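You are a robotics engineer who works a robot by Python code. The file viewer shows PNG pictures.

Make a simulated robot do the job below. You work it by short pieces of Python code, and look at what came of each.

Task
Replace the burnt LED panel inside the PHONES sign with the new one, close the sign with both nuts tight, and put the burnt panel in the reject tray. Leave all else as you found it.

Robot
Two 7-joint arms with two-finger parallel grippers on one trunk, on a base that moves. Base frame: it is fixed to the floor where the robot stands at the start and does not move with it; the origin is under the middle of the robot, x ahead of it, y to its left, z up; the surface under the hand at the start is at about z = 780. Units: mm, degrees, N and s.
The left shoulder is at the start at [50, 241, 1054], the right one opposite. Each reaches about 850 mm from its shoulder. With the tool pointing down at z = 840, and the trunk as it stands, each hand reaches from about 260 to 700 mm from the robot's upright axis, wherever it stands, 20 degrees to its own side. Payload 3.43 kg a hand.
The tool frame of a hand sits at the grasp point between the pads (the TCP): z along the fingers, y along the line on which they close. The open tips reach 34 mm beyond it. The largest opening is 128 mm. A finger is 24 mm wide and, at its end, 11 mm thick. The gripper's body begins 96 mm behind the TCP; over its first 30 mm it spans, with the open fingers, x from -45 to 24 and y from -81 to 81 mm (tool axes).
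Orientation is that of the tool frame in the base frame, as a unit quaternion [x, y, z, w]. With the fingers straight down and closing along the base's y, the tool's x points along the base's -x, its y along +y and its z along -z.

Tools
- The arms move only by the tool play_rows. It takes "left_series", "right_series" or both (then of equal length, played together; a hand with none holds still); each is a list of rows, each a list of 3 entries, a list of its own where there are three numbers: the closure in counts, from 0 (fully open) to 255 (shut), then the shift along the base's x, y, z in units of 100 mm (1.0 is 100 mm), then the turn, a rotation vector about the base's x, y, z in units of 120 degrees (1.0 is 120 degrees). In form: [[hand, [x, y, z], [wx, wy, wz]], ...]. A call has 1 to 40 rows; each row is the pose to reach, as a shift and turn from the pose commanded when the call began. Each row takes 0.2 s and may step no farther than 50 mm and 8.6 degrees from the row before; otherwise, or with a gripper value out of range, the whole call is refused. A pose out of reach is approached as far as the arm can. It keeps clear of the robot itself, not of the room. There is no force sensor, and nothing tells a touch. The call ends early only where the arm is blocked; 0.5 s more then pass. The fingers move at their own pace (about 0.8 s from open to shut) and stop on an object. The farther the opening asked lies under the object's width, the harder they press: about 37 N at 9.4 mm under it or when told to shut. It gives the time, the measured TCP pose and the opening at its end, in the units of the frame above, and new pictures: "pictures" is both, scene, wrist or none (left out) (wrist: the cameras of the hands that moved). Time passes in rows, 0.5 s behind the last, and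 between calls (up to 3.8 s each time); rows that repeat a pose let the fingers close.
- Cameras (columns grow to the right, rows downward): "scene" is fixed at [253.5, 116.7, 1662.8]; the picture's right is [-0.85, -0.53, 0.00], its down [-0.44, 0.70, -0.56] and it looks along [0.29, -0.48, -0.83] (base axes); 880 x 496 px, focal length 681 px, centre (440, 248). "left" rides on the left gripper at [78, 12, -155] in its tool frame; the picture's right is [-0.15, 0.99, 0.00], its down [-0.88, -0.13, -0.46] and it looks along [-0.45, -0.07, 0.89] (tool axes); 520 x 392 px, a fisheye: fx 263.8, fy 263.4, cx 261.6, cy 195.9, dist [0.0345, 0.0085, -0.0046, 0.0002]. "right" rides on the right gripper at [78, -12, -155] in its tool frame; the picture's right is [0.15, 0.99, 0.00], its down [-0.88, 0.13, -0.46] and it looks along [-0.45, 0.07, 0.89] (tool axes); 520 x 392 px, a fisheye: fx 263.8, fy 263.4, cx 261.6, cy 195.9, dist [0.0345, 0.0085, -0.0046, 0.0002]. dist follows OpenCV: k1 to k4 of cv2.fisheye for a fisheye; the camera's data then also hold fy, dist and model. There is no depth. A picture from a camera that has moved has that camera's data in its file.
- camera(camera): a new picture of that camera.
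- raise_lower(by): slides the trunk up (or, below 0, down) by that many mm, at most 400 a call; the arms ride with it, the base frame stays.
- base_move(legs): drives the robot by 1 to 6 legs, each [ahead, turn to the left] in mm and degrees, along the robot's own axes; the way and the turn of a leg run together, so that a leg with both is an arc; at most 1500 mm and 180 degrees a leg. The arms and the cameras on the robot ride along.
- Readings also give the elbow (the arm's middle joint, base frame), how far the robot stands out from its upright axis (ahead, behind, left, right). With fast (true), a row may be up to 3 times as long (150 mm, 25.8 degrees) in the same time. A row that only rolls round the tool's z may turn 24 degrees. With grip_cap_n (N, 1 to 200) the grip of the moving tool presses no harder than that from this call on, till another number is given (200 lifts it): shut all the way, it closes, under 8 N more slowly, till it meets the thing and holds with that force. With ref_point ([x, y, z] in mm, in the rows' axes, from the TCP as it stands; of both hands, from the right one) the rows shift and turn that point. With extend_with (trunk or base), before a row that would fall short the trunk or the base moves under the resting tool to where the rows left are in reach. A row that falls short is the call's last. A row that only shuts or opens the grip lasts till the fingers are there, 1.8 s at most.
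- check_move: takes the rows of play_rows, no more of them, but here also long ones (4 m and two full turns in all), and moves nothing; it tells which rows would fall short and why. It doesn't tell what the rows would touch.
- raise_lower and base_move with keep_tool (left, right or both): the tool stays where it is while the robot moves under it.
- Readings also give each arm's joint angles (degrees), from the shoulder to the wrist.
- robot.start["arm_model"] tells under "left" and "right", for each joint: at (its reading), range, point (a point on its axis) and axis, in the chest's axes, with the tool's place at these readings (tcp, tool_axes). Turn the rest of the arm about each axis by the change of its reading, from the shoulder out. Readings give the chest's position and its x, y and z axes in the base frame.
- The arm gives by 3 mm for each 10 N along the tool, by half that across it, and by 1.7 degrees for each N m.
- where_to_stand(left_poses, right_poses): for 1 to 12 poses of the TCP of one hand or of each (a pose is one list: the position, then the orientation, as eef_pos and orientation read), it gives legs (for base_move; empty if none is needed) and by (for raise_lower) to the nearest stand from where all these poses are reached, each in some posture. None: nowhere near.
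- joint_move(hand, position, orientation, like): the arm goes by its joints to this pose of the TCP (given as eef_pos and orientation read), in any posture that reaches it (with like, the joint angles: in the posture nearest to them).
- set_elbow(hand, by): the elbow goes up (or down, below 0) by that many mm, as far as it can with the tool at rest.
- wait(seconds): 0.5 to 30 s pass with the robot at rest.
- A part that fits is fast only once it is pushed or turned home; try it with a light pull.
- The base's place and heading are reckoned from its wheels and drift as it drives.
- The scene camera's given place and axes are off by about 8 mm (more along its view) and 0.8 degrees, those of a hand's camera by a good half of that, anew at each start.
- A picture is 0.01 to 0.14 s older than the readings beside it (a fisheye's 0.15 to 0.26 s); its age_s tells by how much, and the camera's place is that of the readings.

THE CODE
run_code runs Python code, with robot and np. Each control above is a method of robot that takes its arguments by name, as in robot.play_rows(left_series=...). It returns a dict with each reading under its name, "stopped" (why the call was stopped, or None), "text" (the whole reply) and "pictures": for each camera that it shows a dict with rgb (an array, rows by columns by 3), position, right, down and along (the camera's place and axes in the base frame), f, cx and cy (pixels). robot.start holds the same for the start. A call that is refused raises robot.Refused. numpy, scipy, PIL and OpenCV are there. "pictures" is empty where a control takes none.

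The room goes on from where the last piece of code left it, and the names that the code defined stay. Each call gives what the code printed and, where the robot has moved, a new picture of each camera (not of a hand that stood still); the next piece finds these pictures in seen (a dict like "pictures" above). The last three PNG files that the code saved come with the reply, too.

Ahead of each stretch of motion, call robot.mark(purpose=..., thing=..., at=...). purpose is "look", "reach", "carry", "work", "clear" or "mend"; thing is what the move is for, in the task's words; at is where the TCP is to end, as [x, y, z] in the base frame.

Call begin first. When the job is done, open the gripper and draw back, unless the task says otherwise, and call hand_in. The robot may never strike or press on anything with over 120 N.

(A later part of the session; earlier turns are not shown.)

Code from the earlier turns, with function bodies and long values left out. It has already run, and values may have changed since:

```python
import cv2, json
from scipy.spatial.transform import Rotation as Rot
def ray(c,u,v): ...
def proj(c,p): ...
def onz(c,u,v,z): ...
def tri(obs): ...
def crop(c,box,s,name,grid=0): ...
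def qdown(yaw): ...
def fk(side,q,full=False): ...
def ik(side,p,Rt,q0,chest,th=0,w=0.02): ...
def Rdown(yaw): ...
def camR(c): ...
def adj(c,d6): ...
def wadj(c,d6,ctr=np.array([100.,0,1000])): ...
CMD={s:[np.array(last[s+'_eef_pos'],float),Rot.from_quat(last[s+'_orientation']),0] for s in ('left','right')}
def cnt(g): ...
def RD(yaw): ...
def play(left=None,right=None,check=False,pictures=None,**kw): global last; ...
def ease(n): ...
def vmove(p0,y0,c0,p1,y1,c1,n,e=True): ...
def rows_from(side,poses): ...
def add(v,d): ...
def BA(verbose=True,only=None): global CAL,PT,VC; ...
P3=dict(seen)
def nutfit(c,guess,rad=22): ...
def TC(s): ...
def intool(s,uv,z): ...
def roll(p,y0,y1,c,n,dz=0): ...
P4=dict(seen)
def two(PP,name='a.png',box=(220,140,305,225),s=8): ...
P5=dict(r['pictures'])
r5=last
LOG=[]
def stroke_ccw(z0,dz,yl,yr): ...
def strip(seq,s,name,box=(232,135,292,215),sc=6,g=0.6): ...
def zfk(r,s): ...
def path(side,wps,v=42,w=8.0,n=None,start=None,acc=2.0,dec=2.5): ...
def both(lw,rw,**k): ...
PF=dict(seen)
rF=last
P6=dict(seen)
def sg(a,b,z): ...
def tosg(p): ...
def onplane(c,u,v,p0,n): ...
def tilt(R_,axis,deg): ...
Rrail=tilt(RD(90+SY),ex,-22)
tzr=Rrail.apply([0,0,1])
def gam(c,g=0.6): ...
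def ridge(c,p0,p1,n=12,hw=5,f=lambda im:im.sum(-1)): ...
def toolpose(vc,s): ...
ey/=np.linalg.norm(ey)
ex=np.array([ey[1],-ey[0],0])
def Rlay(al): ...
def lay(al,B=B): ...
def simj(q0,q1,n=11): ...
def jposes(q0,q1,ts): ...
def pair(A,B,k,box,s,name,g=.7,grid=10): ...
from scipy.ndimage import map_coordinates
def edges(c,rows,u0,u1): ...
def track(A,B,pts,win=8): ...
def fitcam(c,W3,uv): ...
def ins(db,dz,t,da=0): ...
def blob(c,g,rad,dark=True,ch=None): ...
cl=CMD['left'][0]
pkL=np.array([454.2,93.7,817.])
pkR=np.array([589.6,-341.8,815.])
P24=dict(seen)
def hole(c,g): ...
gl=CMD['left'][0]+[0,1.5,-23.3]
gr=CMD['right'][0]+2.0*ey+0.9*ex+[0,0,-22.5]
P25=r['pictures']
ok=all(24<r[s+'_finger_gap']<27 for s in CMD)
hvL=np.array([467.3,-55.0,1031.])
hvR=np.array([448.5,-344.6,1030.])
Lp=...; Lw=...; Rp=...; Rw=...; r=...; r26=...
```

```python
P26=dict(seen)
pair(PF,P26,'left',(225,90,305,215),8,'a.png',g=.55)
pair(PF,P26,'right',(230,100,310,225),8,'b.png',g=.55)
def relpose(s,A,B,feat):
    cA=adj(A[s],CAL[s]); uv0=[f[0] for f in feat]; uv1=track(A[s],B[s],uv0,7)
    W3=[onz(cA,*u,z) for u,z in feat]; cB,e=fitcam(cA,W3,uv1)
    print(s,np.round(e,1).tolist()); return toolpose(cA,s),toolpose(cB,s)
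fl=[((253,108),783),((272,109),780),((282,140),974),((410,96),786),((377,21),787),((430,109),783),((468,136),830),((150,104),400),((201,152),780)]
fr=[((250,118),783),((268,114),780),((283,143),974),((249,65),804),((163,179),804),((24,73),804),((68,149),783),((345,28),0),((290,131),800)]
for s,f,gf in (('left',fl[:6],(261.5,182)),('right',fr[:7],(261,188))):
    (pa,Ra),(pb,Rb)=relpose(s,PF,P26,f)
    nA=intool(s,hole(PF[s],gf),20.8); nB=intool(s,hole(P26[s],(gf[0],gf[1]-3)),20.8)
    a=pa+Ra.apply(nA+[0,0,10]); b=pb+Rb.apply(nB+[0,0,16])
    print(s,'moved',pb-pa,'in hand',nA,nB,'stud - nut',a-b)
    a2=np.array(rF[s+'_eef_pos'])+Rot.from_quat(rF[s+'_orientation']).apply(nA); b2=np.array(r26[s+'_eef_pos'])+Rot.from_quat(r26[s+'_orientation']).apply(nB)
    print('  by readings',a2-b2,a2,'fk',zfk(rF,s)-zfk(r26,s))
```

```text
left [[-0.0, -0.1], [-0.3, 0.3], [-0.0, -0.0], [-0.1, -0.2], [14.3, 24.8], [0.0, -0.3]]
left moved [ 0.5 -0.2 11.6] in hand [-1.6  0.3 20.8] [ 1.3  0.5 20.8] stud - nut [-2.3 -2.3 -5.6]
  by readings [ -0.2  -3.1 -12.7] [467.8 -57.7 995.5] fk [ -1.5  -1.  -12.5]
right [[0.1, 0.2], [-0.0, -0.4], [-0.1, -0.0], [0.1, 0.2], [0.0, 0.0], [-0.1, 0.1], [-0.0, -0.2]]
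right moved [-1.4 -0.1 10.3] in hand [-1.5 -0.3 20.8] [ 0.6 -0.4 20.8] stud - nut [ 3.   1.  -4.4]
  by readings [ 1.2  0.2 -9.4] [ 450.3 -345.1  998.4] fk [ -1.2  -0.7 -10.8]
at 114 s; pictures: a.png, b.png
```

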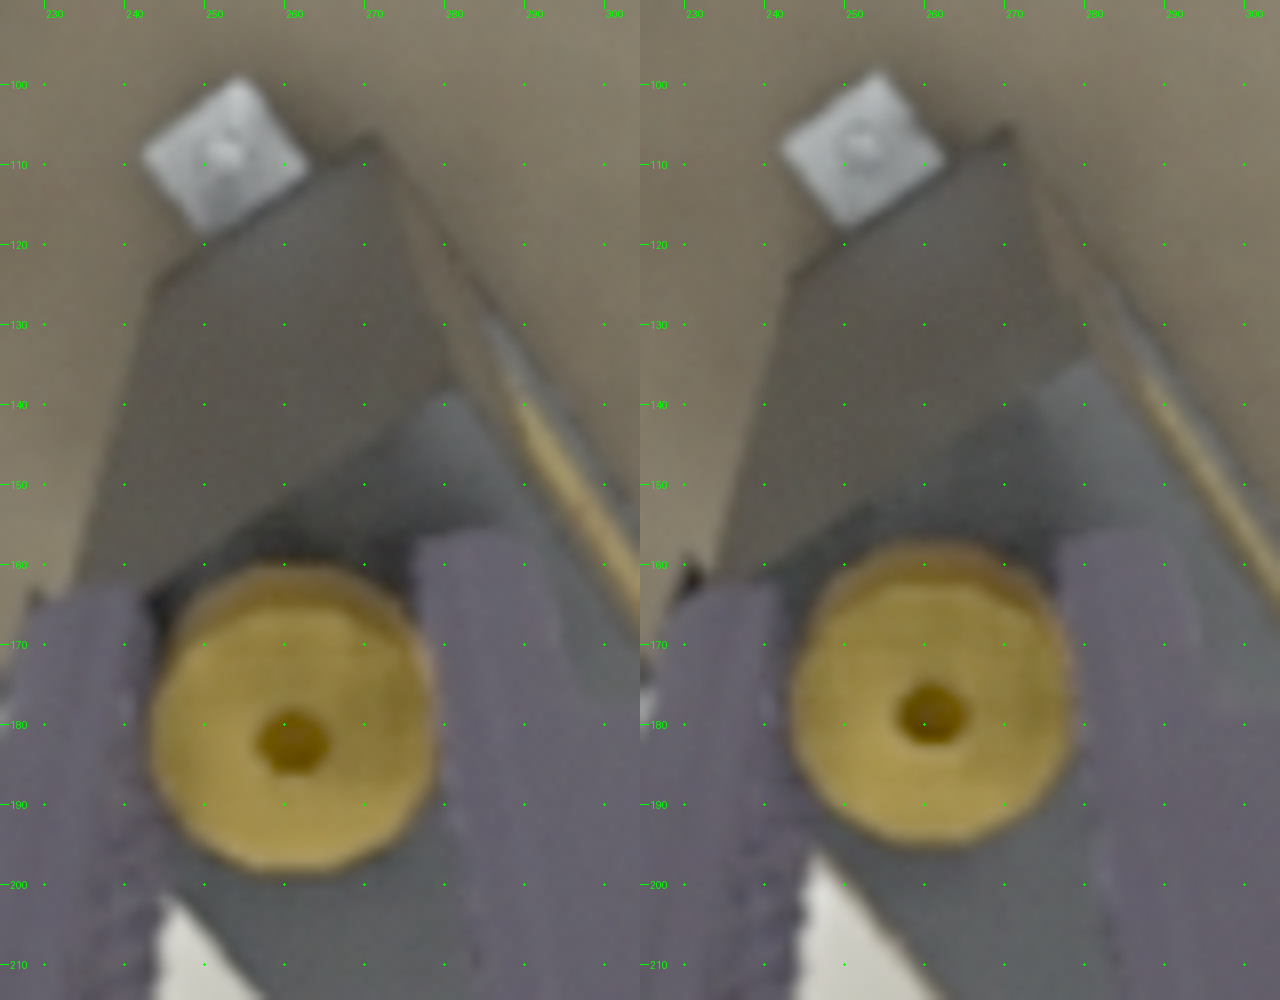

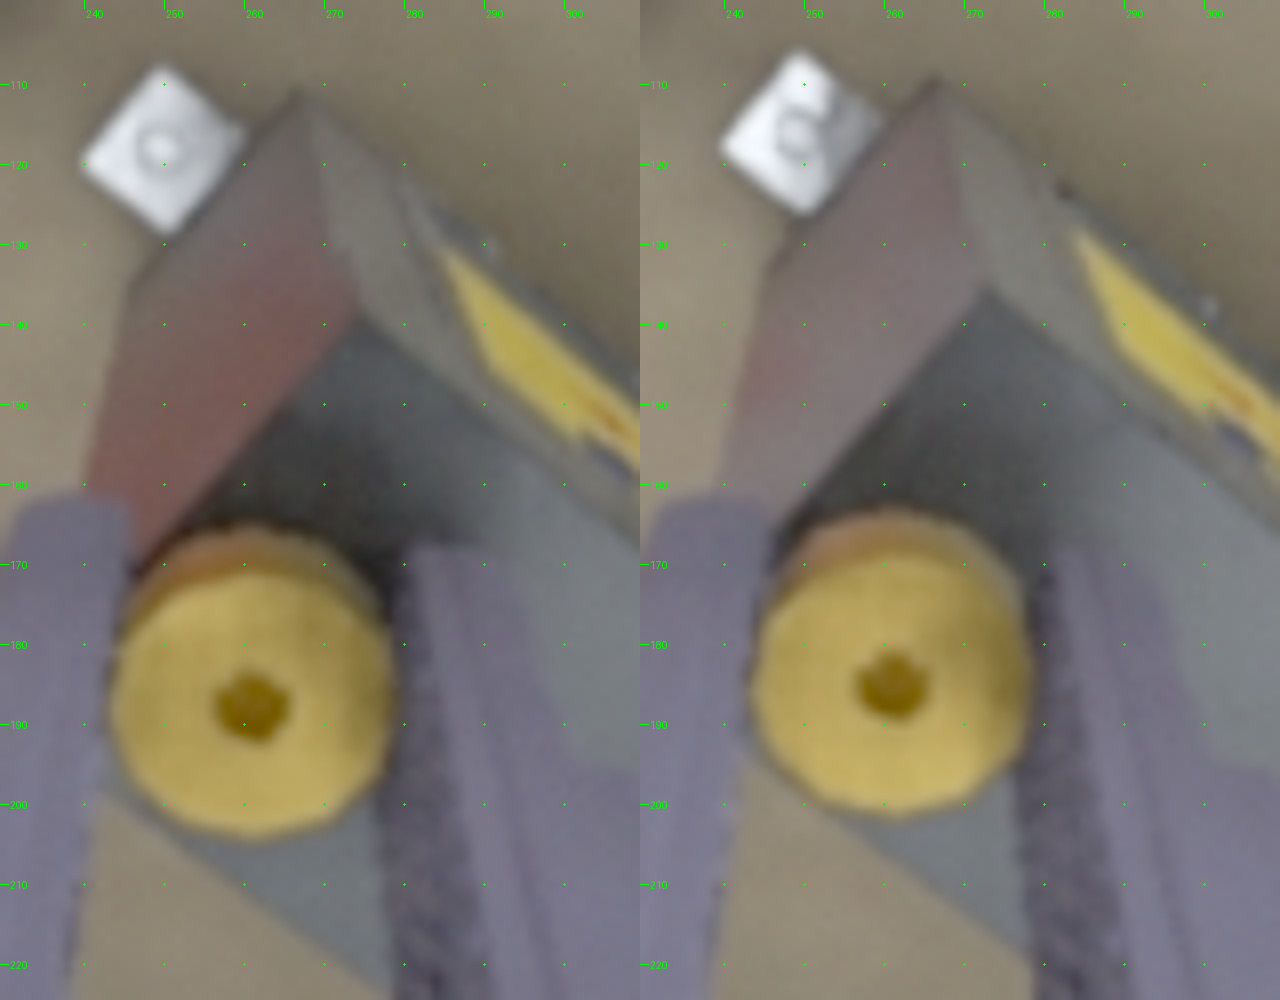

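```python
def studoff(s,PP,rr,cuv,ztcp,nz,shift=(0,0)):
    T=TC(s); Rw=Rot.from_quat(rr[s+'_orientation']); zr=ztcp-974.3
    cor=Rw.apply(onz(T,*cuv,zr))
    off=(-28.3*ex-11.6*ey) if s=='left' else (28.3*ex+11.6*ey)
    stud=cor+off-shift[0]*ex-shift[1]*ey
    g=(261.3,180.5) if s=='left' else (261,186.5)
    nut=Rw.apply(onz(T,*hole(PP[s],g),nz))
    return (stud-nut)[:2],stud[:2],nut[:2]
for s,c26,cF in (('left',(280.3,134.3),(281.3,138.3)),('right',(272.7,135.3),(274.3,138.5))):
    for nm,PP,rr in [('P5',P5,r5)]+[('LOG%d'%i,LOG[i][1]['pictures'],LOG[i][1]) for i in range(3)]:
        c=track(PF[s],PP[s],[cF],5)[0]; z=(rr[s+'_eef_pos'][2]+zfk(rr,s)[2])/2
        nz=z-(990.5+{'P5':.8,'LOG0':1.6,'LOG1':2.4,'LOG2':3.2}[nm])
        print(s,nm,np.round(c,1),round(nz,1),studoff(s,PP,rr,c,z,nz))
    z=(rF[s+'_eef_pos'][2]+zfk(rF,s)[2])/2
    print(s,'PF',z,studoff(s,PF,rF,cF,z,20.8))
    z=(r26[s+'_eef_pos'][2]+zfk(r26,s)[2])/2
    print(s,'now',z,track(PF[s],P26[s],[cF],5)[0],studoff(s,P26,r26,c26,z,20.8,(0.3,0.4)))
```

```text
left P5 [282.  139.7] 19.3 (array([0.5, 0. ]), array([1.1, 0.1]), array([0.6, 0. ]))
left LOG0 [281.1 140.8] 19.0 (array([-1.3,  0.6]), array([-0.7,  1. ]), array([0.6, 0.4]))
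left LOG1 [281.7 140.6] 18.1 (array([-0.8,  1. ]), array([-0.3,  1.1]), array([0.5, 0.1]))
left LOG2 [281.6 140.3] 18.0 (array([-0.9,  0.5]), array([-0.2,  1. ]), array([0.7, 0.5]))
left PF 1016.6193725332695 (array([0.7, 2.6]), array([0.3, 1.1]), array([-0.4, -1.5]))
left now 1029.2226718123604 [279.3 133.6] (array([-1.1, -0.4]), array([0.1, 0.6]), array([1.2, 0.9]))
right P5 [271.4 142.1] 20.3 (array([-0.6, -0.8]), array([ 0.7, -0.2]), array([1.3, 0.6]))
right LOG0 [273.9 140.4] 21.0 (array([-1.8, -1.2]), array([-0.6, -0.6]), array([1.2, 0.6]))
right LOG1 [274.2 141.8] 20.4 (array([-1. , -0.3]), array([0.1, 0.1]), array([1.1, 0.4]))
right LOG2 [273.8 140.1] 20.7 (array([-1.5, -1. ]), array([-0.6, -0.6]), array([0.9, 0.5]))
right PF 1019.3584941506684 (array([-2.4, -0.5]), array([-1. , -0.1]), array([1.4, 0.4]))
right now 1029.4425001836362 [281.8 150.6] (array([-0.5, -0.7]), array([-0.9, -1.4]), array([-0.4, -0.7]))
at 114 s; pictures: none, as the robot has not moved
```

```python
robot.mark(purpose="work",thing="screw both nuts on",at=[467,-55.5,1011])
aL=hvL+[-0.8,-0.8,0]; aR=hvR+[0.7,0.3,0]
Lp=[(aL+[0,0,-z],RD(240),255) for z in (1,4,7,10,12)]
Rp=[(aR+[0,0,-z],RD(28),255) for z in (1,4,7,9.5,11.5)]
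r=play(left=Lp,right=Rp); r27=r
print(zfk(r,'left')-zfk(r26,'left'),zfk(r,'right')-zfk(r26,'right'))
P27=dict(left=robot.camera(camera='left')['pictures']['left'],right=robot.camera(camera='right')['pictures']['right'])
two(P27)
for s,gf in (('left',(261.5,180)),('right',(261,186))):
    h=hole(P27[s],gf); print(s,np.round(h,1),intool(s,h,21))
```

```text
left t 115.0 pos [465.9, -55.5, 1018.8] err [-0.6  0.3 -0.2] rot err [-0.17, -0.63, -0.25] gap 25.8 q [122.6, 0.9, -108.7, 103.5, -60.6, 67.6, 151.3]
right t 115.0 pos [450.6, -343.1, 1026.5] err [1.4 1.2 8. ] rot err [-0.14, 0.08, 0.13] gap 25.5 q [110.3, 83.8, -96.8, 130.6, -79.6, 98.7, -160.9]
[ -2.5   0.2 -11.7] [ 0.4  1.6 -3.9]
left [261.2 178.6] [ 1.4  0.6 21. ]
right [261.1 185.9] [ 0.1 -0.4 21. ]
at 115 s; pictures: scene, left, a.png
```

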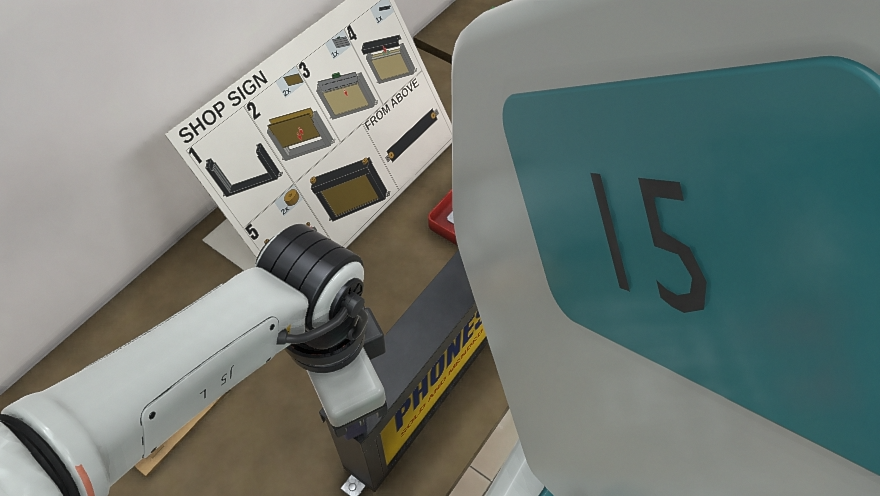

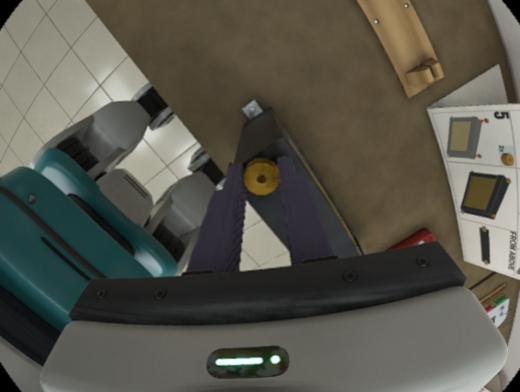

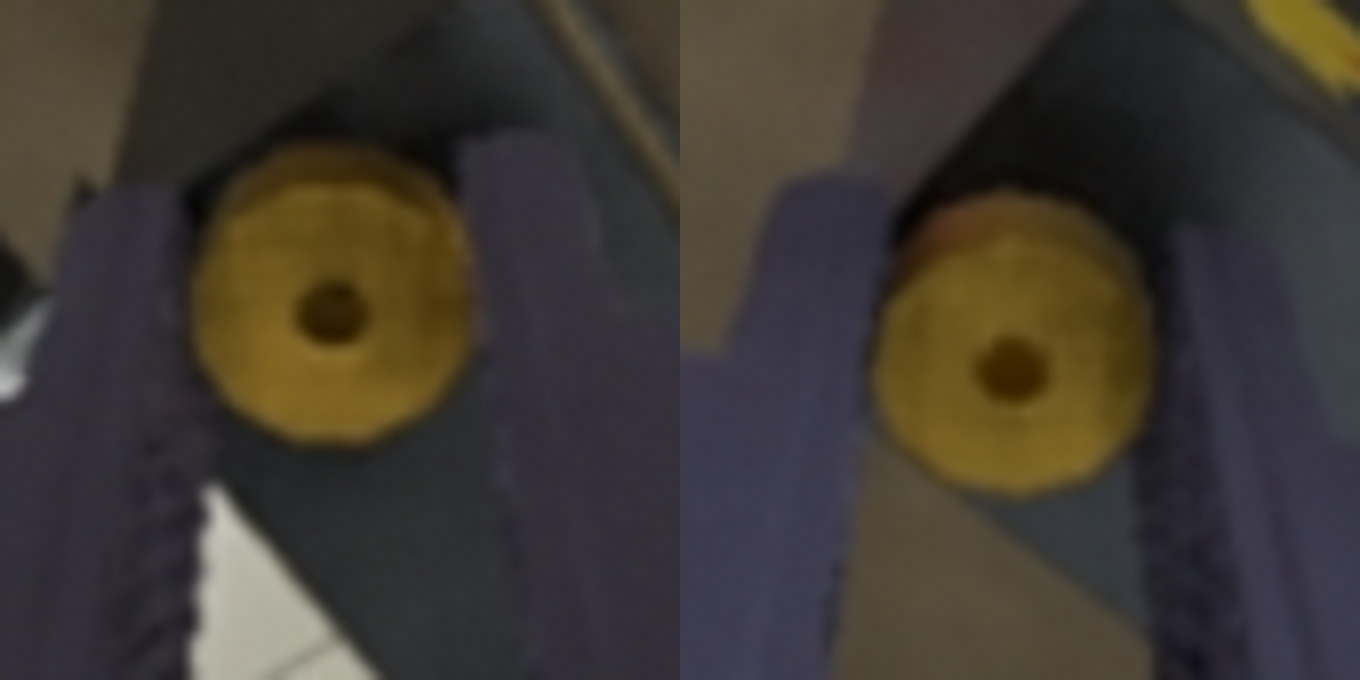

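```python
def edgeline(c,p0,p1,zr,hw=3.0,n=14):
    im=c['rgb'].astype(float); p0=np.array(p0,float); p1=np.array(p1,float); d=(p1-p0)/np.linalg.norm(p1-p0); nn=np.array([-d[1],d[0]]); out=[]
    for t in np.linspace(0,1,n):
        s=np.arange(-hw,hw,.1); g=0
        for ch_ in range(3):
            pr=0
            for k in (-1.5,-.5,.5,1.5):
                q=(p0+(p1-p0)*t+k*d)[None]+s[:,None]*nn; pr=pr+map_coordinates(im[...,ch_],[q[:,1],q[:,0]],order=3)
            g=g+np.gradient(pr)**2
        w=np.clip(g-g.max()*.5,0,None); out.append(p0+(p1-p0)*t+nn*(w@s)/w.sum())
    return np.array(out)
def axisoff(s,PP,rr,zt,nz,segs):
    T=TC(s); Rw=Rot.from_quat(rr[s+'_orientation']); zr=zt-974.3
    c=dict(T); c['position']=Rw.apply(T['position'])+[0,0,zt]
    for k in ('right','down','along'): c[k]=Rw.apply(T[k])
    nut=Rw.apply(onz(T,*hole(PP[s],(261,186.5) if s=='right' else (261.3,180)),nz)); res=[]
    for (a0,b0),(a1,b1),k in segs:
        p0=proj(c,a0*ex+b0*ey+[0,0,974.3]); p1=proj(c,a1*ex+b1*ey+[0,0,974.3])
        pts=np.array([onz(c,u,v,974.3)-nut for u,v in edgeline(PP[s],p0,p1,zr)])
        val=pts@(ex,ey)[k]; res.append((round(float(np.median(val)),2),round(float(np.std(val)),2)))
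    return res
segs=[((-25,-11.6),(-8,-11.6),1),((28.3,5),(28.3,22),0),((-28.3,-8),(-28.3,15),0)]
for nm,PP,rr,rise in [('P5',P5,r5,.8)]+[('LOG%d'%i,LOG[i][1]['pictures'],LOG[i][1],1.6+.8*i) for i in range(3)]:
    z=(rr['right_eef_pos'][2]+zfk(rr,'right')[2])/2; print(nm,round(z,1),axisoff('right',PP,rr,z,z-990.5-rise,segs))
for nm,PP,rr,nz in (('PF',PF,rF,20.8),('26',P26,r26,21),('27',P27,r27,20.3)):
    z=(rr['right_eef_pos'][2]+zfk(rr,'right')[2])/2; print(nm,round(z,1),axisoff('right',PP,rr,z,nz,segs))
fr2=[((250,118),783),((268,114),780),((274,140),974),((249,65),804),((163,179),804),((24,73),804),((68,149),783),((290,140),860),((80,205),850),((150,232),850),((205,45),804),((400,240),900)]
for i in (0,1,2):
    A=LOG[i][1]['pictures']; z=(LOG[i][1]['right_eef_pos'][2]+zfk(LOG[i][1],'right')[2])/2
    (pa,Ra),(pb,Rb)=relpose('right',A,P27,fr2[:8])
    nA=intool('right',hole(A['right'],(261,187)),20.7); nB=intool('right',hole(P27['right'],(261,186)),20.3)
    d=pa+Ra.apply(nA)-(pb+Rb.apply(nB+[0,0,16])); print('stud - nut',round(d@ex,2),round(d@ey,2),d[2])
```

```text
P5 1011.6 [(-12.1, 0.15), (28.42, 0.06), (-29.08, 0.19)]
LOG0 1013.1 [(-12.1, 0.06), (27.41, 0.1), (-30.13, 0.27)]
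LOG1 1013.3 [(-12.19, 0.07), (27.23, 0.11), (-30.27, 0.23)]
LOG2 1014.4 [(-12.17, 0.13), (27.29, 0.06), (-30.13, 0.26)]
PF 1019.4 [(-12.08, 0.11), (26.2, 0.19), (-31.06, 0.23)]
26 1029.4 [(-11.7, 0.12), (26.39, 0.85), (-29.07, 0.39)]
27 1026.4 [(-11.83, 0.08), (26.38, 0.51), (-30.56, 0.34)]
right [[0.6, 0.1], [-0.5, 0.2], [-0.1, 0.0], [0.3, 0.1], [0.2, 0.1], [-0.4, 0.0], [0.0, -0.2], [-0.0, -0.7]]
stud - nut -0.3 2.29 2.3785746700751815
right [[0.9, -0.0], [-2.0, 1.6], [0.0, 0.1], [0.4, -0.3], [-0.0, 0.3], [-0.1, 0.0], [0.1, -0.1], [-0.3, -1.7]]
stud - nut -1.42 0.74 5.1202843660501
right [[0.5, 0.1], [-0.5, 0.3], [-0.1, 0.0], [0.2, 0.0], [0.0, -0.0], [-0.2, 0.2], [-0.0, -0.2], [0.1, -0.4]]
stud - nut -0.64 1.61 3.813787064894427
at 115 s; pictures: none, as the robot has not moved
```

```python
robot.mark(purpose="mend",thing="centre the right nut on its stud",at=[448,-344,1020])
aR0=aR.copy(); aR=aR0-1.2*ex+0.5*ey
Rp=[(np.r_[aR0[:2],1027.5],RD(28),255),(np.r_[aR[:2],1028],RD(28),255),(np.r_[aR[:2],1026],RD(28),255),(np.r_[aR[:2],1023.5],RD(28),255),(np.r_[aR[:2],1021],RD(28),255)]
r=play(right=Rp,pictures='wrist'); r28=r; P28=r['pictures']
print(zfk(r,'right')-zfk(r26,'right'))
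z=(r['right_eef_pos'][2]+zfk(r,'right')[2])/2; print(round(z,1),axisoff('right',P28,r,z,20.3,segs),hole(P28['right'],(261,186)))
```

```text
right t 116.3 pos [449.7, -344.3, 1020.5] err [ 1.7 -0.6 -0.5] rot err [-0.19, 0.31, 0.13] gap 25.5 q [109.5, 84.0, -96.8, 131.1, -80.0, 98.4, -160.7]
[-1.3  0.2 -8.4]
1021.2 [(-12.22, 0.09), (26.81, 0.07), (-30.04, 0.45)] (np.float64(261.05057670534956), np.float64(186.0401040192471))
at 116 s; pictures: scene, right
```

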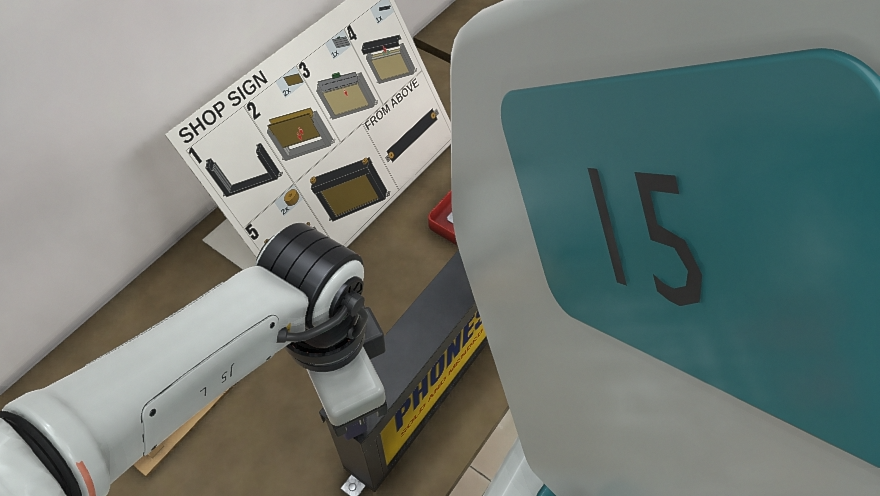

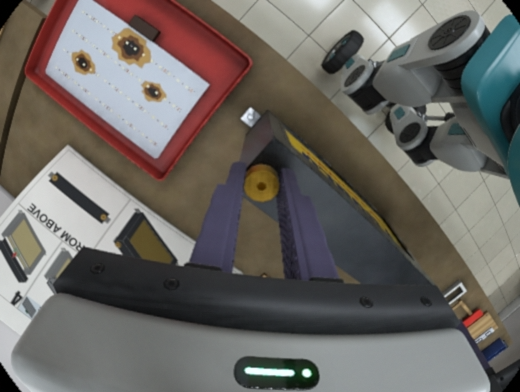

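```python
robot.mark(purpose="work",thing="screw both nuts on",at=[467,-55,1010])
oL=np.array([1.2,0.2,0]); oR=np.array([0.3,0,0])
cL=aL+RD(240).apply(oL); cR=aR+RD(28).apply(oR); print(cL,cR)
def about(c,o,z,yaw,cl=255): R_=RD(yaw); p=c-R_.apply(o); return (np.array([p[0],p[1],z]),R_,cl)
Lp=[about(cL,oL,z,240) for z in (1018,1015.5,1013,1012)]+[about(cL,oL,1012-1.0*(i+1)/16,240-20*(i+1)) for i in range(16)]
Rp=[about(cR,oR,z,28) for z in (1018,1015,1012.5,1011)]+[about(cR,oR,1011-1.0*(i+1)/16,28-20*(i+1)) for i in range(16)]
r=play(left=Lp,right=Rp,fast=True,pictures='wrist'); LOG2=[r]
print(zfk(r,'left'),zfk(r,'right')); two(r['pictures'])
TURN={'left':320,'right':320}
```

```text
[ 467.3  -54.9 1031. ] [ 447.8 -343.9 1030. ]
left t 120.9 pos [467.5, -56.1, 1014.6] err [ 0.2 -0.   3.6] rot err [-0.13, -0.34, -0.18] gap 25.7 q [95.6, 4.2, -86.8, 103.3, -84.0, 92.3, -160.5]
right t 120.9 pos [447.8, -344.1, 1014.6] err [-0.1 -0.5  4.6] rot err [-0.44, -0.16, -0.02] gap 25.4 q [95.8, 84.8, -85.8, 131.9, -83.1, 97.3, 159.4]
[ 467.6  -55.9 1014.9] [ 448.3 -344.2 1015.4]
at 121 s; pictures: scene, right, left, a.png
```

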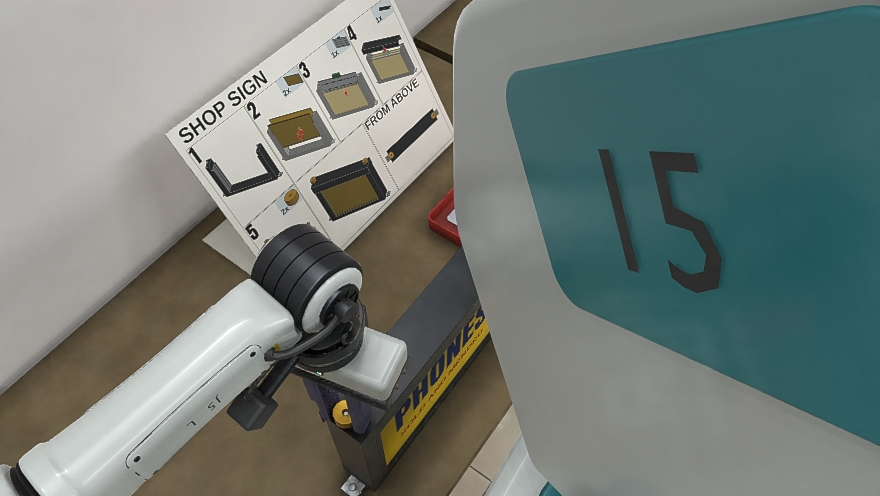

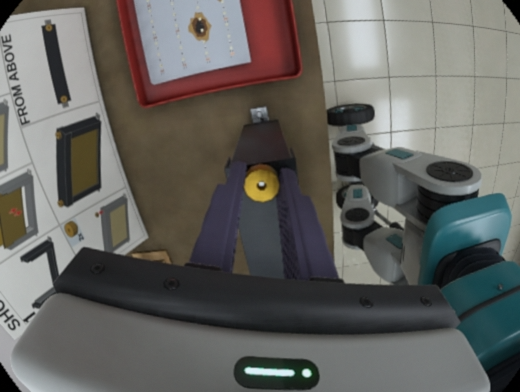

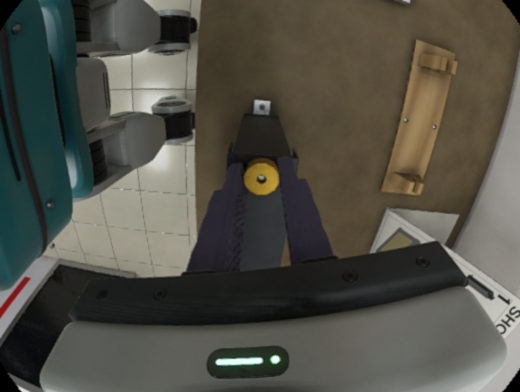

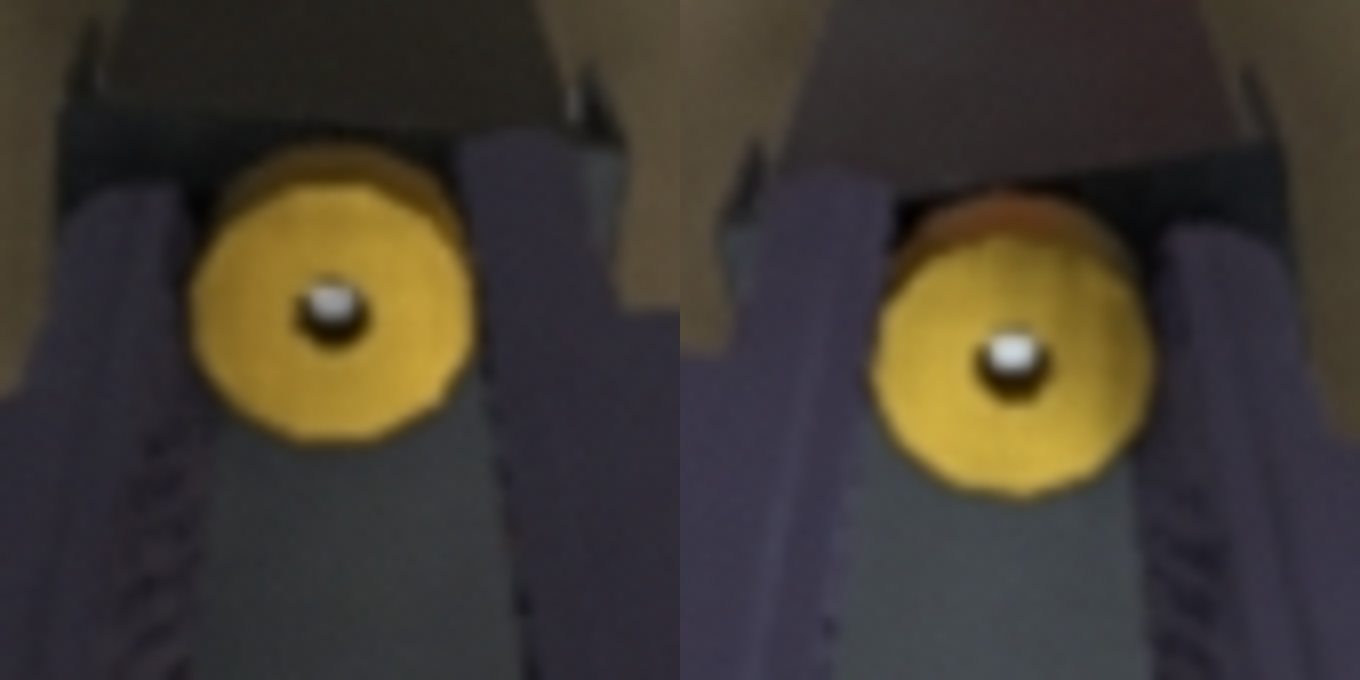

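```python
nL=np.array([467.3,-55.0,0]); nR=np.array([448.1,-344.2,0]); YAW={'left':-80,'right':-292}
def stroke_cw(zl,zr,ang=320,dz=-1.8):
    P_={}
    for s,n0,z,top in (('left',nL,zl,240),('right',nR,zr,28)):
        c=CMD[s][0].copy(); p=np.array([n0[0],n0[1],z]); y=YAW[s]
        c1=np.array([c[0],c[1],max(c[2],z)])
        P_[s]=[(c1,RD(y),172)]+[(c1+(p-c1)*min(1,(i+1)/3),R_,cc) for i,(_,R_,cc) in enumerate(roll(p,y,top,172,14))]+[(p,RD(top),172),(p,RD(top),255)]+roll(p,top,top-ang,255,int(np.ceil(ang/23)),dz*ang/320)
        YAW[s]=top-ang; TURN[s]+=ang
    r=play(left=P_['left'],right=P_['right'],fast=True,pictures='wrist'); LOG2.append(r)
    print(TURN,zfk(r,'left'),zfk(r,'right')); return r
def twist(r,s): return (Rot.from_quat(r[s+'_orientation'])*CMD[s][1].inv()).as_rotvec(degrees=True)[2]
for k in range(3):
    r=stroke_cw(1013.8-0.85*k,1013.2-0.85*k)
    if r['stopped'] or max(twist(r,'left'),twist(r,'right'))>0.7: break
seq=[x['pictures'] for x in LOG2]
strip(seq,'left','a.png'); strip(seq,'right','b.png')
```

```text
left t 127.9 pos [467.2, -55.4, 1011.8] err [-0.1 -0.4 -0.2] rot err [0.16, 0.01, -0.34] gap 25.6 q [94.1, 4.2, -86.2, 103.4, -85.1, 93.2, -160.7]
right t 127.9 pos [448.5, -344.6, 1013.1] err [ 0.4 -0.4  1.7] rot err [-0.03, 0.25, -0.27] gap 25.5 q [71.4, 84.1, -60.9, 131.8, -84.1, 99.3, 159.8]
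{'left': 640, 'right': 640} [ 468.1  -55.4 1011.2] [ 449.3 -343.5 1013.3]
left t 135.5 pos [467.4, -56.6, 1010.7] err [ 0.1 -1.6 -0.4] rot err [0.25, -0.06, -0.18] gap 25.6 q [93.0, 4.1, -85.6, 103.3, -86.0, 93.9, -160.4]
right t 135.5 pos [449.0, -343.6, 1011.0] err [0.9 0.6 0.4] rot err [0.03, 0.16, -0.17] gap 25.8 q [59.7, 83.6, -49.0, 132.1, -85.1, 100.2, 159.7]
{'left': 960, 'right': 960} [ 469.3  -56.8 1008.9] [ 450.  -344.7 1010.9]
left t 143.4 pos [467.4, -56.2, 1010.3] err [ 0.1 -1.2  0. ] rot err [0.0, 0.0, -0.02] gap 25.4 q [92.3, 4.1, -84.8, 103.4, -86.5, 94.7, -160.3]
right t 143.4 pos [448.2, -344.3, 1012.2] err [ 0.1 -0.1  2.5] rot err [-0.13, 0.19, 0.14] gap 25.3 q [49.4, 82.0, -37.9, 132.0, -85.9, 102.4, 159.6]
{'left': 1280, 'right': 1280} [ 466.9  -55.6 1009.8] [ 447.9 -343.4 1010.7]
at 143 s; pictures: scene, right, left, a.png, b.png
```

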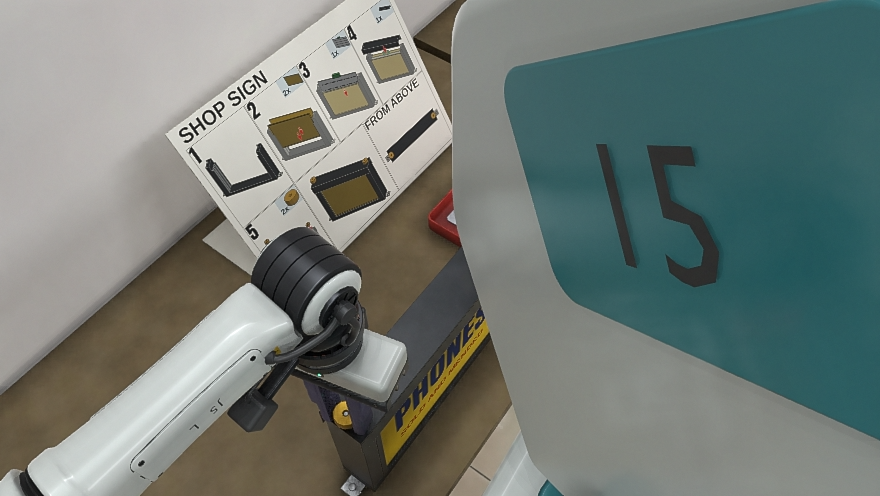

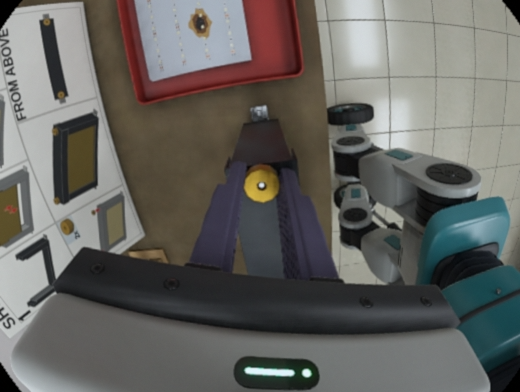

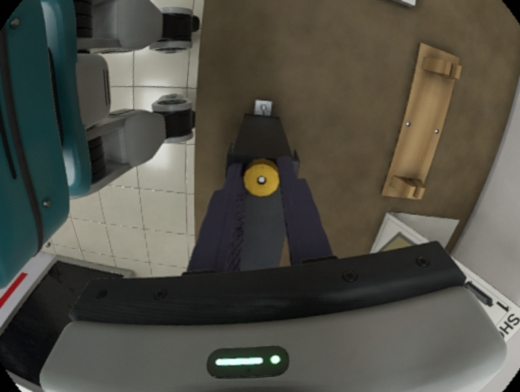

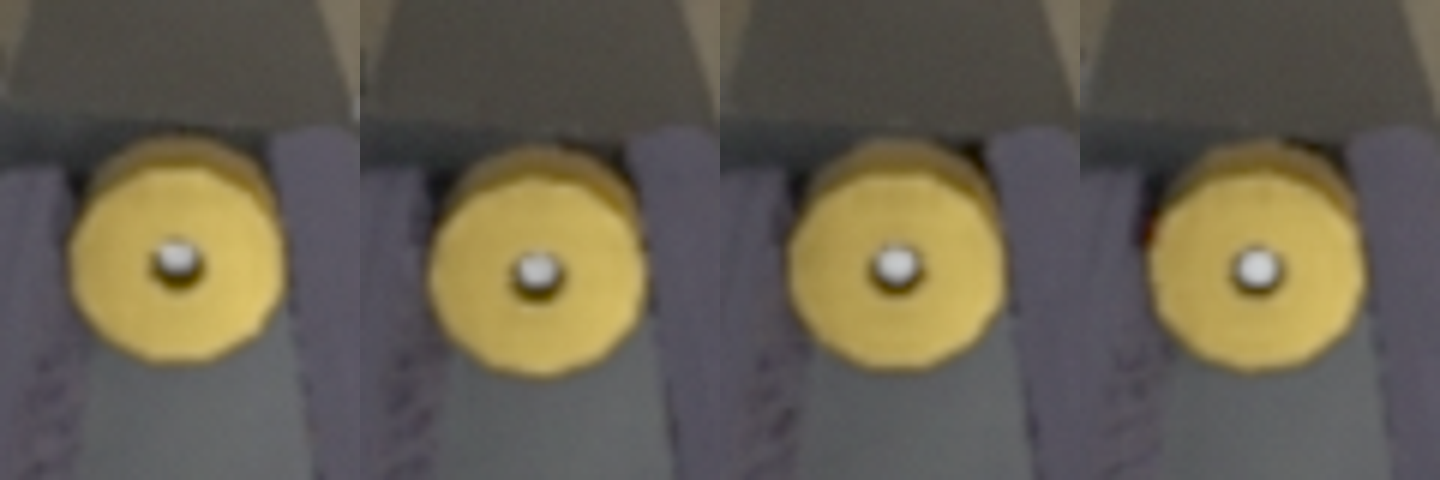

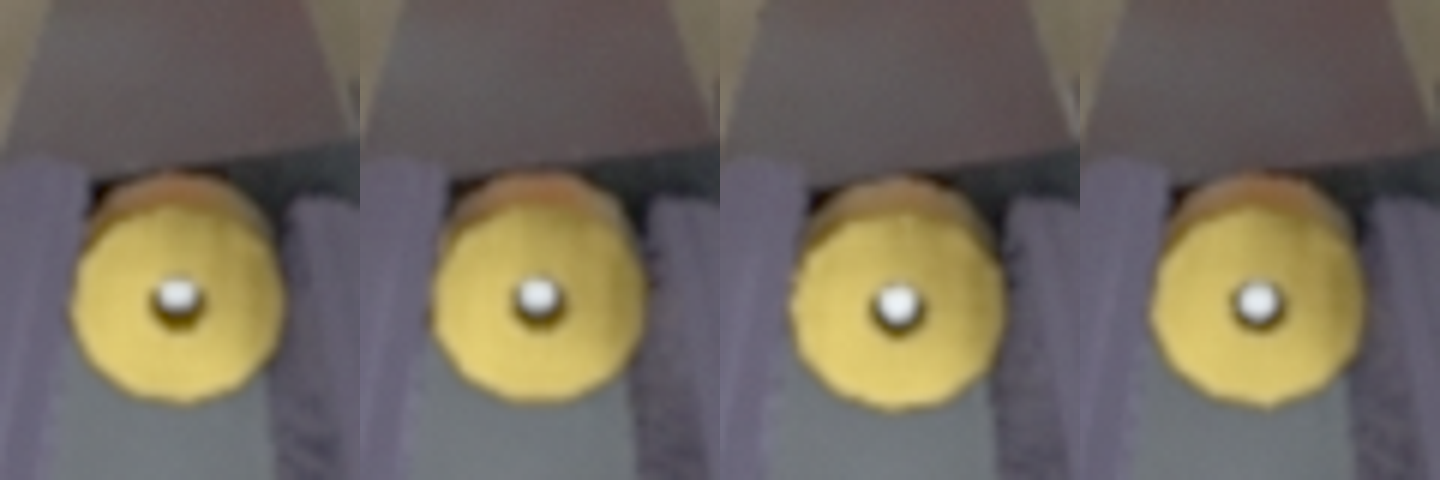

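```python
def phase(s,c,g=None,z=20.5):
    T=TC(s); g=g or ((261.3,179.5) if s=='left' else (261,185.5))
    uv,_=nutfit(c,g); ctr=onz(T,*uv,z); im=c['rgb'].astype(float); yl=(im[...,0]+im[...,1])/2-im[...,2]
    th=np.radians(np.arange(0,360,2.)); rs=np.arange(10.5,15.5,.1); out=[]
    for t in th:
        px=np.array([proj(T,ctr+r_*np.array([np.cos(t),np.sin(t),0])) for r_ in rs])
        pr=map_coordinates(im[...,1]*.5+yl*.5,[px[:,1],px[:,0]],order=3); d=np.clip(-np.gradient(pr),0,None); w=np.clip(d-d.max()*.5,0,None); out.append((w@rs)/max(w.sum(),1e-9))
    out=np.array(out); A=np.column_stack([f(k*th) for k in (1,2,3,4,12) for f in (np.cos,np.sin)]+[np.ones_like(th)])
    co=np.linalg.lstsq(A,out,rcond=None)[0]
    return round(np.degrees(np.arctan2(co[9],co[8]))/12%30,1),round(float(np.hypot(co[8],co[9])),2)
for nm,PP in [('P3',P3),('P4',P4),('P5',P5),('26',P26)]+[('cw%d'%i,x['pictures']) for i,x in enumerate(LOG2)]:
    print(nm,phase('left',PP['left']),phase('right',PP['right']))
r=stroke_cw(1011.3,1010.5,ang=185)
print('phase',phase('left',r['pictures']['left']),phase('right',r['pictures']['right']))
two(r['pictures'])
```

```text
P3 (np.float64(9.6), 0.12) (np.float64(7.0), 0.14)
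P4 (np.float64(14.7), 0.04) (np.float64(4.8), 0.15)
P5 (np.float64(9.8), 0.07) (np.float64(4.0), 0.07)
26 (np.float64(27.7), 0.02) (np.float64(22.4), 0.07)
cw0 (np.float64(22.2), 0.14) (np.float64(16.9), 0.1)
cw1 (np.float64(4.3), 0.08) (np.float64(4.4), 0.12)
cw2 (np.float64(24.0), 0.14) (np.float64(26.3), 0.17)
cw3 (np.float64(14.0), 0.12) (np.float64(17.3), 0.07)
left t 149.9 pos [467.8, -54.4, 1010.5] err [0.5 0.6 0.2] rot err [0.11, -0.2, -0.13] gap 25.7 q [94.9, 4.6, -88.2, 103.9, -84.9, 91.2, -25.5]
right t 149.9 pos [448.7, -344.3, 1011.4] err [ 0.6 -0.1  1.9] rot err [0.07, 0.25, 0.07] gap 25.6 q [42.6, 81.4, -32.1, 132.2, -87.3, 102.5, 24.6]
{'left': 1465, 'right': 1465} [ 467.5  -53.8 1010.4] [ 447.4 -344.9 1010.6]
phase (np.float64(0.4), 0.15) (np.float64(5.4), 0.17)
at 150 s; pictures: scene, right, left, a.png
```

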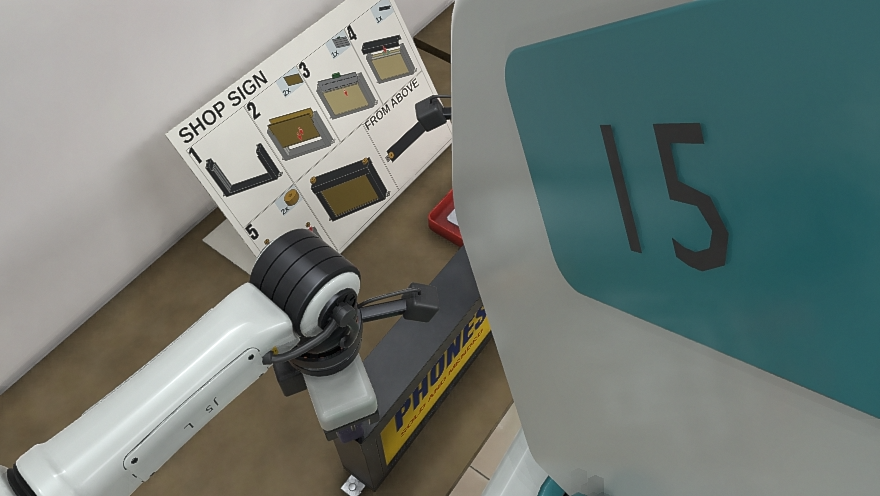

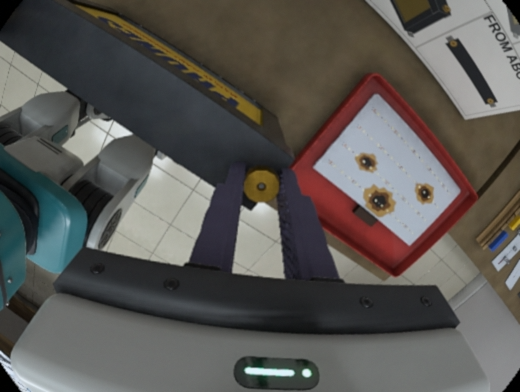

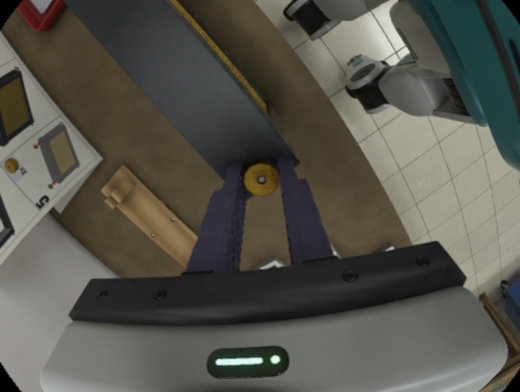

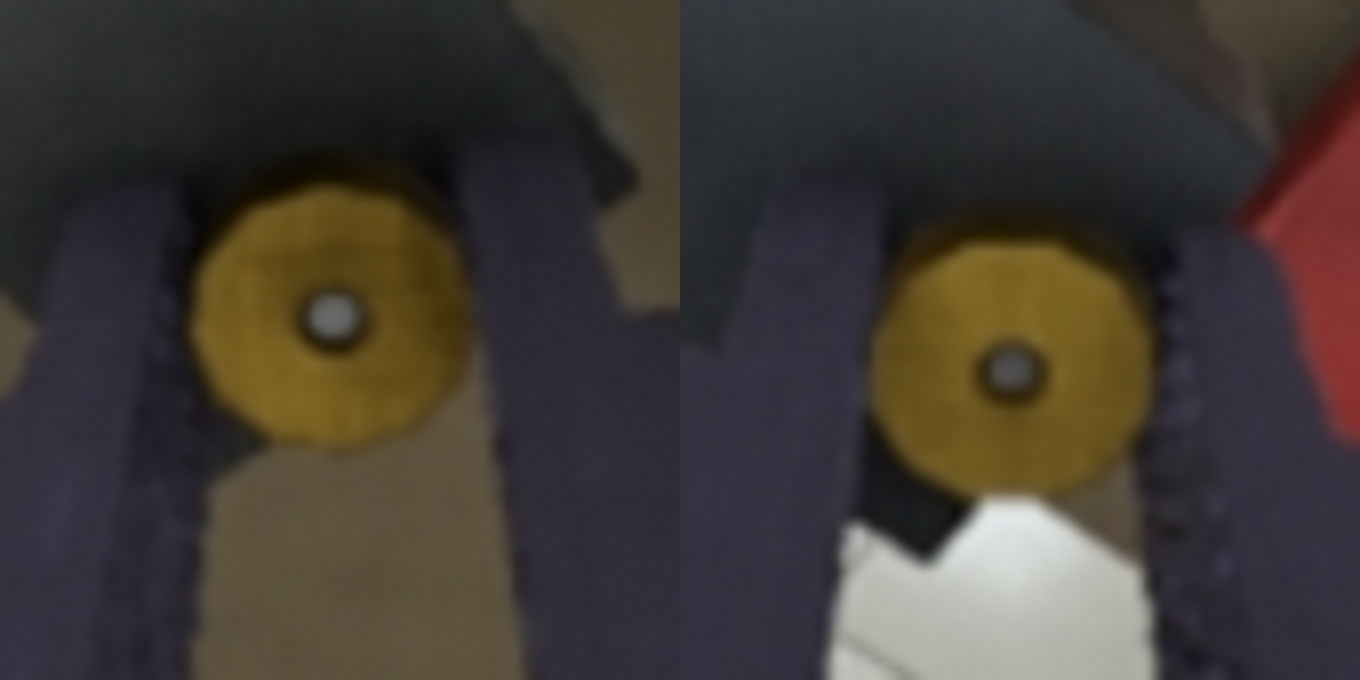

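```python
def more(ang,sides=('left','right'),step=20,dz=0):
    P_={}
    for s in sides:
        P_[s]=roll(CMD[s][0],YAW[s],YAW[s]-ang,255,int(np.ceil(ang/step)),dz); YAW[s]-=ang; TURN[s]+=ang
    r=play(**P_,pictures='wrist'); LOG2.append(r)
    print(TURN,YAW,[(s,round(twist(r,s),2),phase(s,r['pictures'][s])) for s in sides]); return r
r=more(135,step=17)
two(r['pictures'])
```

```text
left t 151.8 pos [467.1, -54.8, 1009.8] err [-0.2  0.2 -0.5] rot err [0.25, -0.06, 0.55] gap 25.4 q [91.9, 4.2, -85.5, 103.7, -87.1, 94.4, -159.5]
right t 151.8 pos [448.9, -343.5, 1009.8] err [0.8 0.7 0.3] rot err [-0.09, -0.06, 0.65] gap 25.2 q [42.5, 81.2, -31.8, 132.4, -87.5, 102.5, 159.2]
{'left': 1600, 'right': 1600} {'left': -80, 'right': -292} [('left', np.float64(0.55), (np.float64(13.7), 0.16)), ('right', np.float64(0.65), (np.float64(13.1), 0.14))]
at 152 s; pictures: scene, right, left, a.png
```

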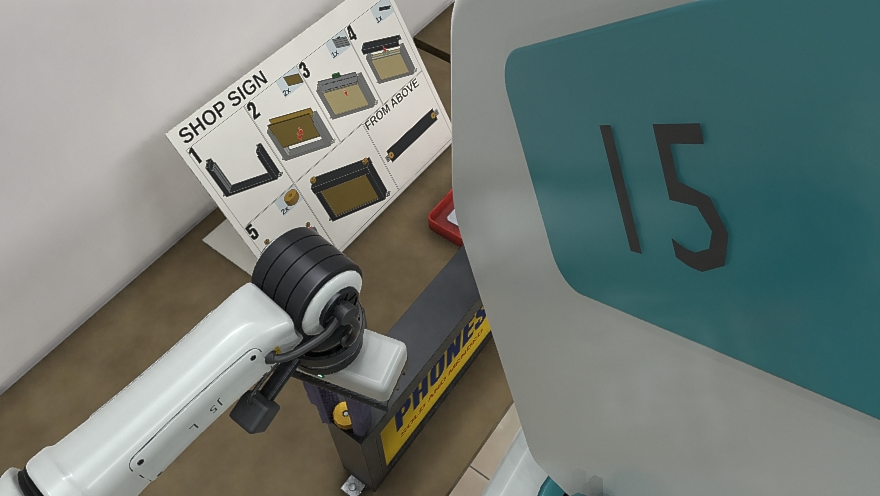

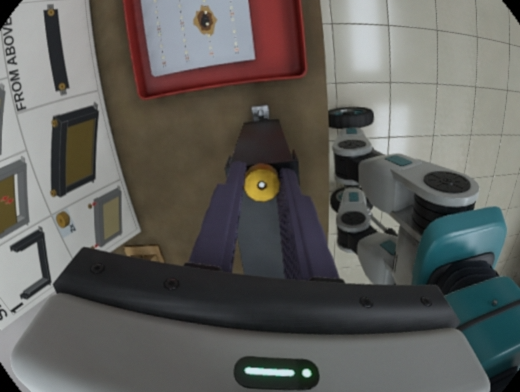

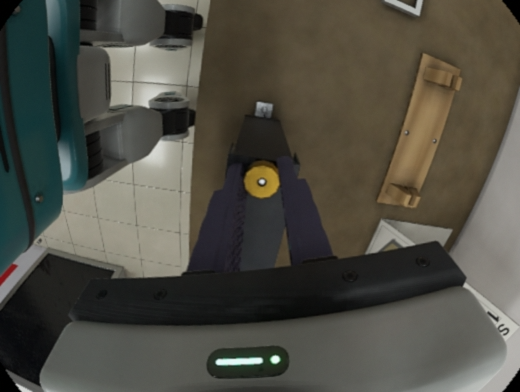

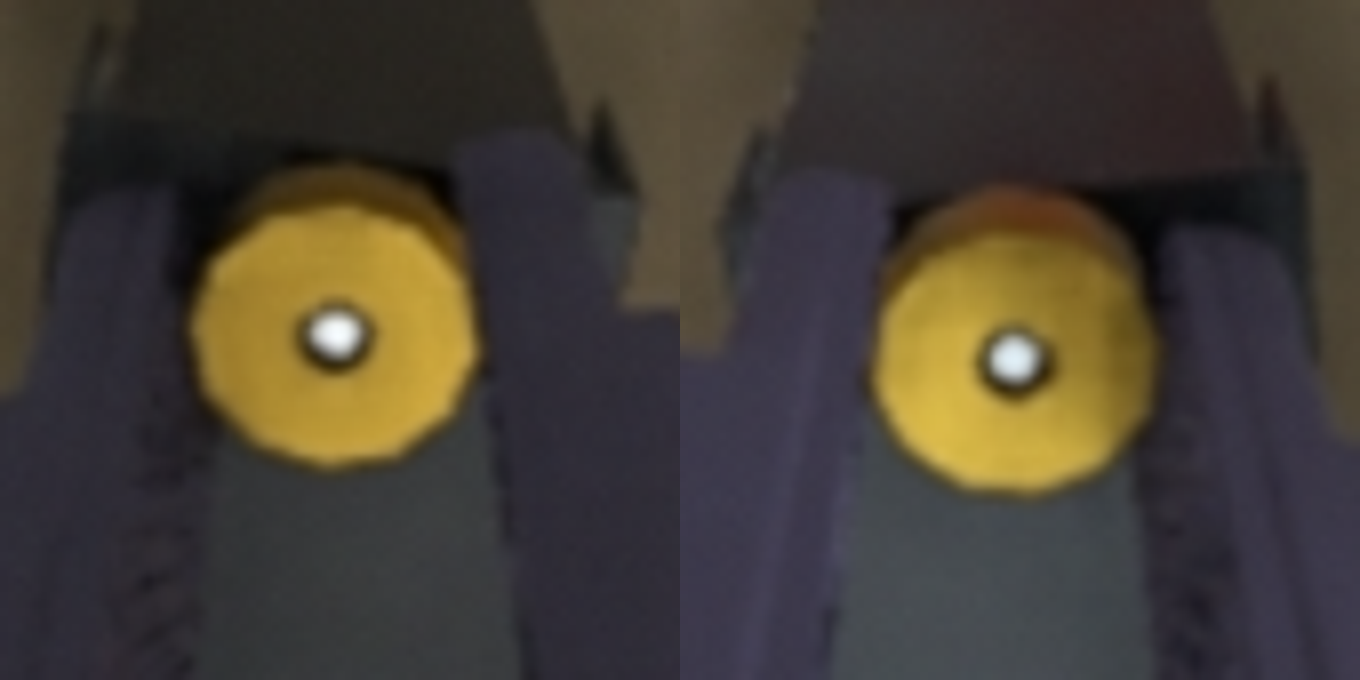

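```python
P30=dict(seen); A=LOG2[3]['pictures']
def yawdiff(s,A,B):
    f={'left':[((263,107),783),((412,124),787),((436,131),787),((421,43),786),((458,53),786),((384,197),786),((380,213),783),((178,28),400),((178,125),400)],
       'right':[((259,113),783),((138,100),804),((301,76),804),((62,96),790),((67,227),860),((138,252),783),((350,113),100),((200,22),790)]}[s]
    import io,contextlib
    with contextlib.redirect_stdout(io.StringIO()):
        (pa,Ra),(pb,Rb)=relpose(s,A,B,f)
    return (Rb*Ra.inv()).as_rotvec(degrees=True).round(2).tolist()
for s in ('left','right'): print(s,yawdiff(s,A,LOG2[-1]['pictures']),yawdiff(s,A,P30),phase(s,P30[s]))
P_={}
for s,n0,z in (('left',nL,1010.3),('right',nR,1009.6)):
    y=YAW[s]; p=CMD[s][0].copy()
    P_[s]=[(p,RD(y),178)]+roll(p,y,y+44,178,2)+[(p,RD(y+44),255)]+roll(p,y+44,y,255,5)
r=play(**P_,pictures='wrist'); LOG2.append(r)
P31={s:robot.camera(camera=s)['pictures'][s] for s in ('left','right')}
for s in ('left','right'): print(s,twist(r,s),yawdiff(s,A,P31),phase(s,r['pictures'][s]),phase(s,P31[s]))
two(P30,'a.png'); two(P31,'b.png')
```

```text
left [2.39, 8.37, 2.3] [0.37, -0.4, 2.88] (np.float64(13.8), 0.16)
right [-0.25, 0.69, 2.32] [-0.19, 0.28, 2.25] (np.float64(13.1), 0.15)
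left t 155.3 pos [467.1, -54.3, 1009.4] err [-0.2  0.7 -0.9] rot err [-0.06, -0.25, 1.03] gap 25.8 q [91.7, 4.3, -85.4, 103.8, -87.3, 94.2, -159.1]
right t 155.3 pos [448.4, -343.9, 1010.6] err [0.3 0.3 1.1] rot err [-0.0, 0.41, 0.65] gap 25.7 q [42.0, 80.8, -31.3, 131.8, -87.4, 103.2, 158.9]
left 1.034270235002983 [-0.24, -0.74, 0.96] (np.float64(11.1), 0.09) (np.float64(11.0), 0.09)
right 0.6512011091262434 [-0.0, 0.43, 1.44] (np.float64(6.3), 0.11) (np.float64(6.0), 0.12)
at 155 s; pictures: scene, a.png, b.png
```

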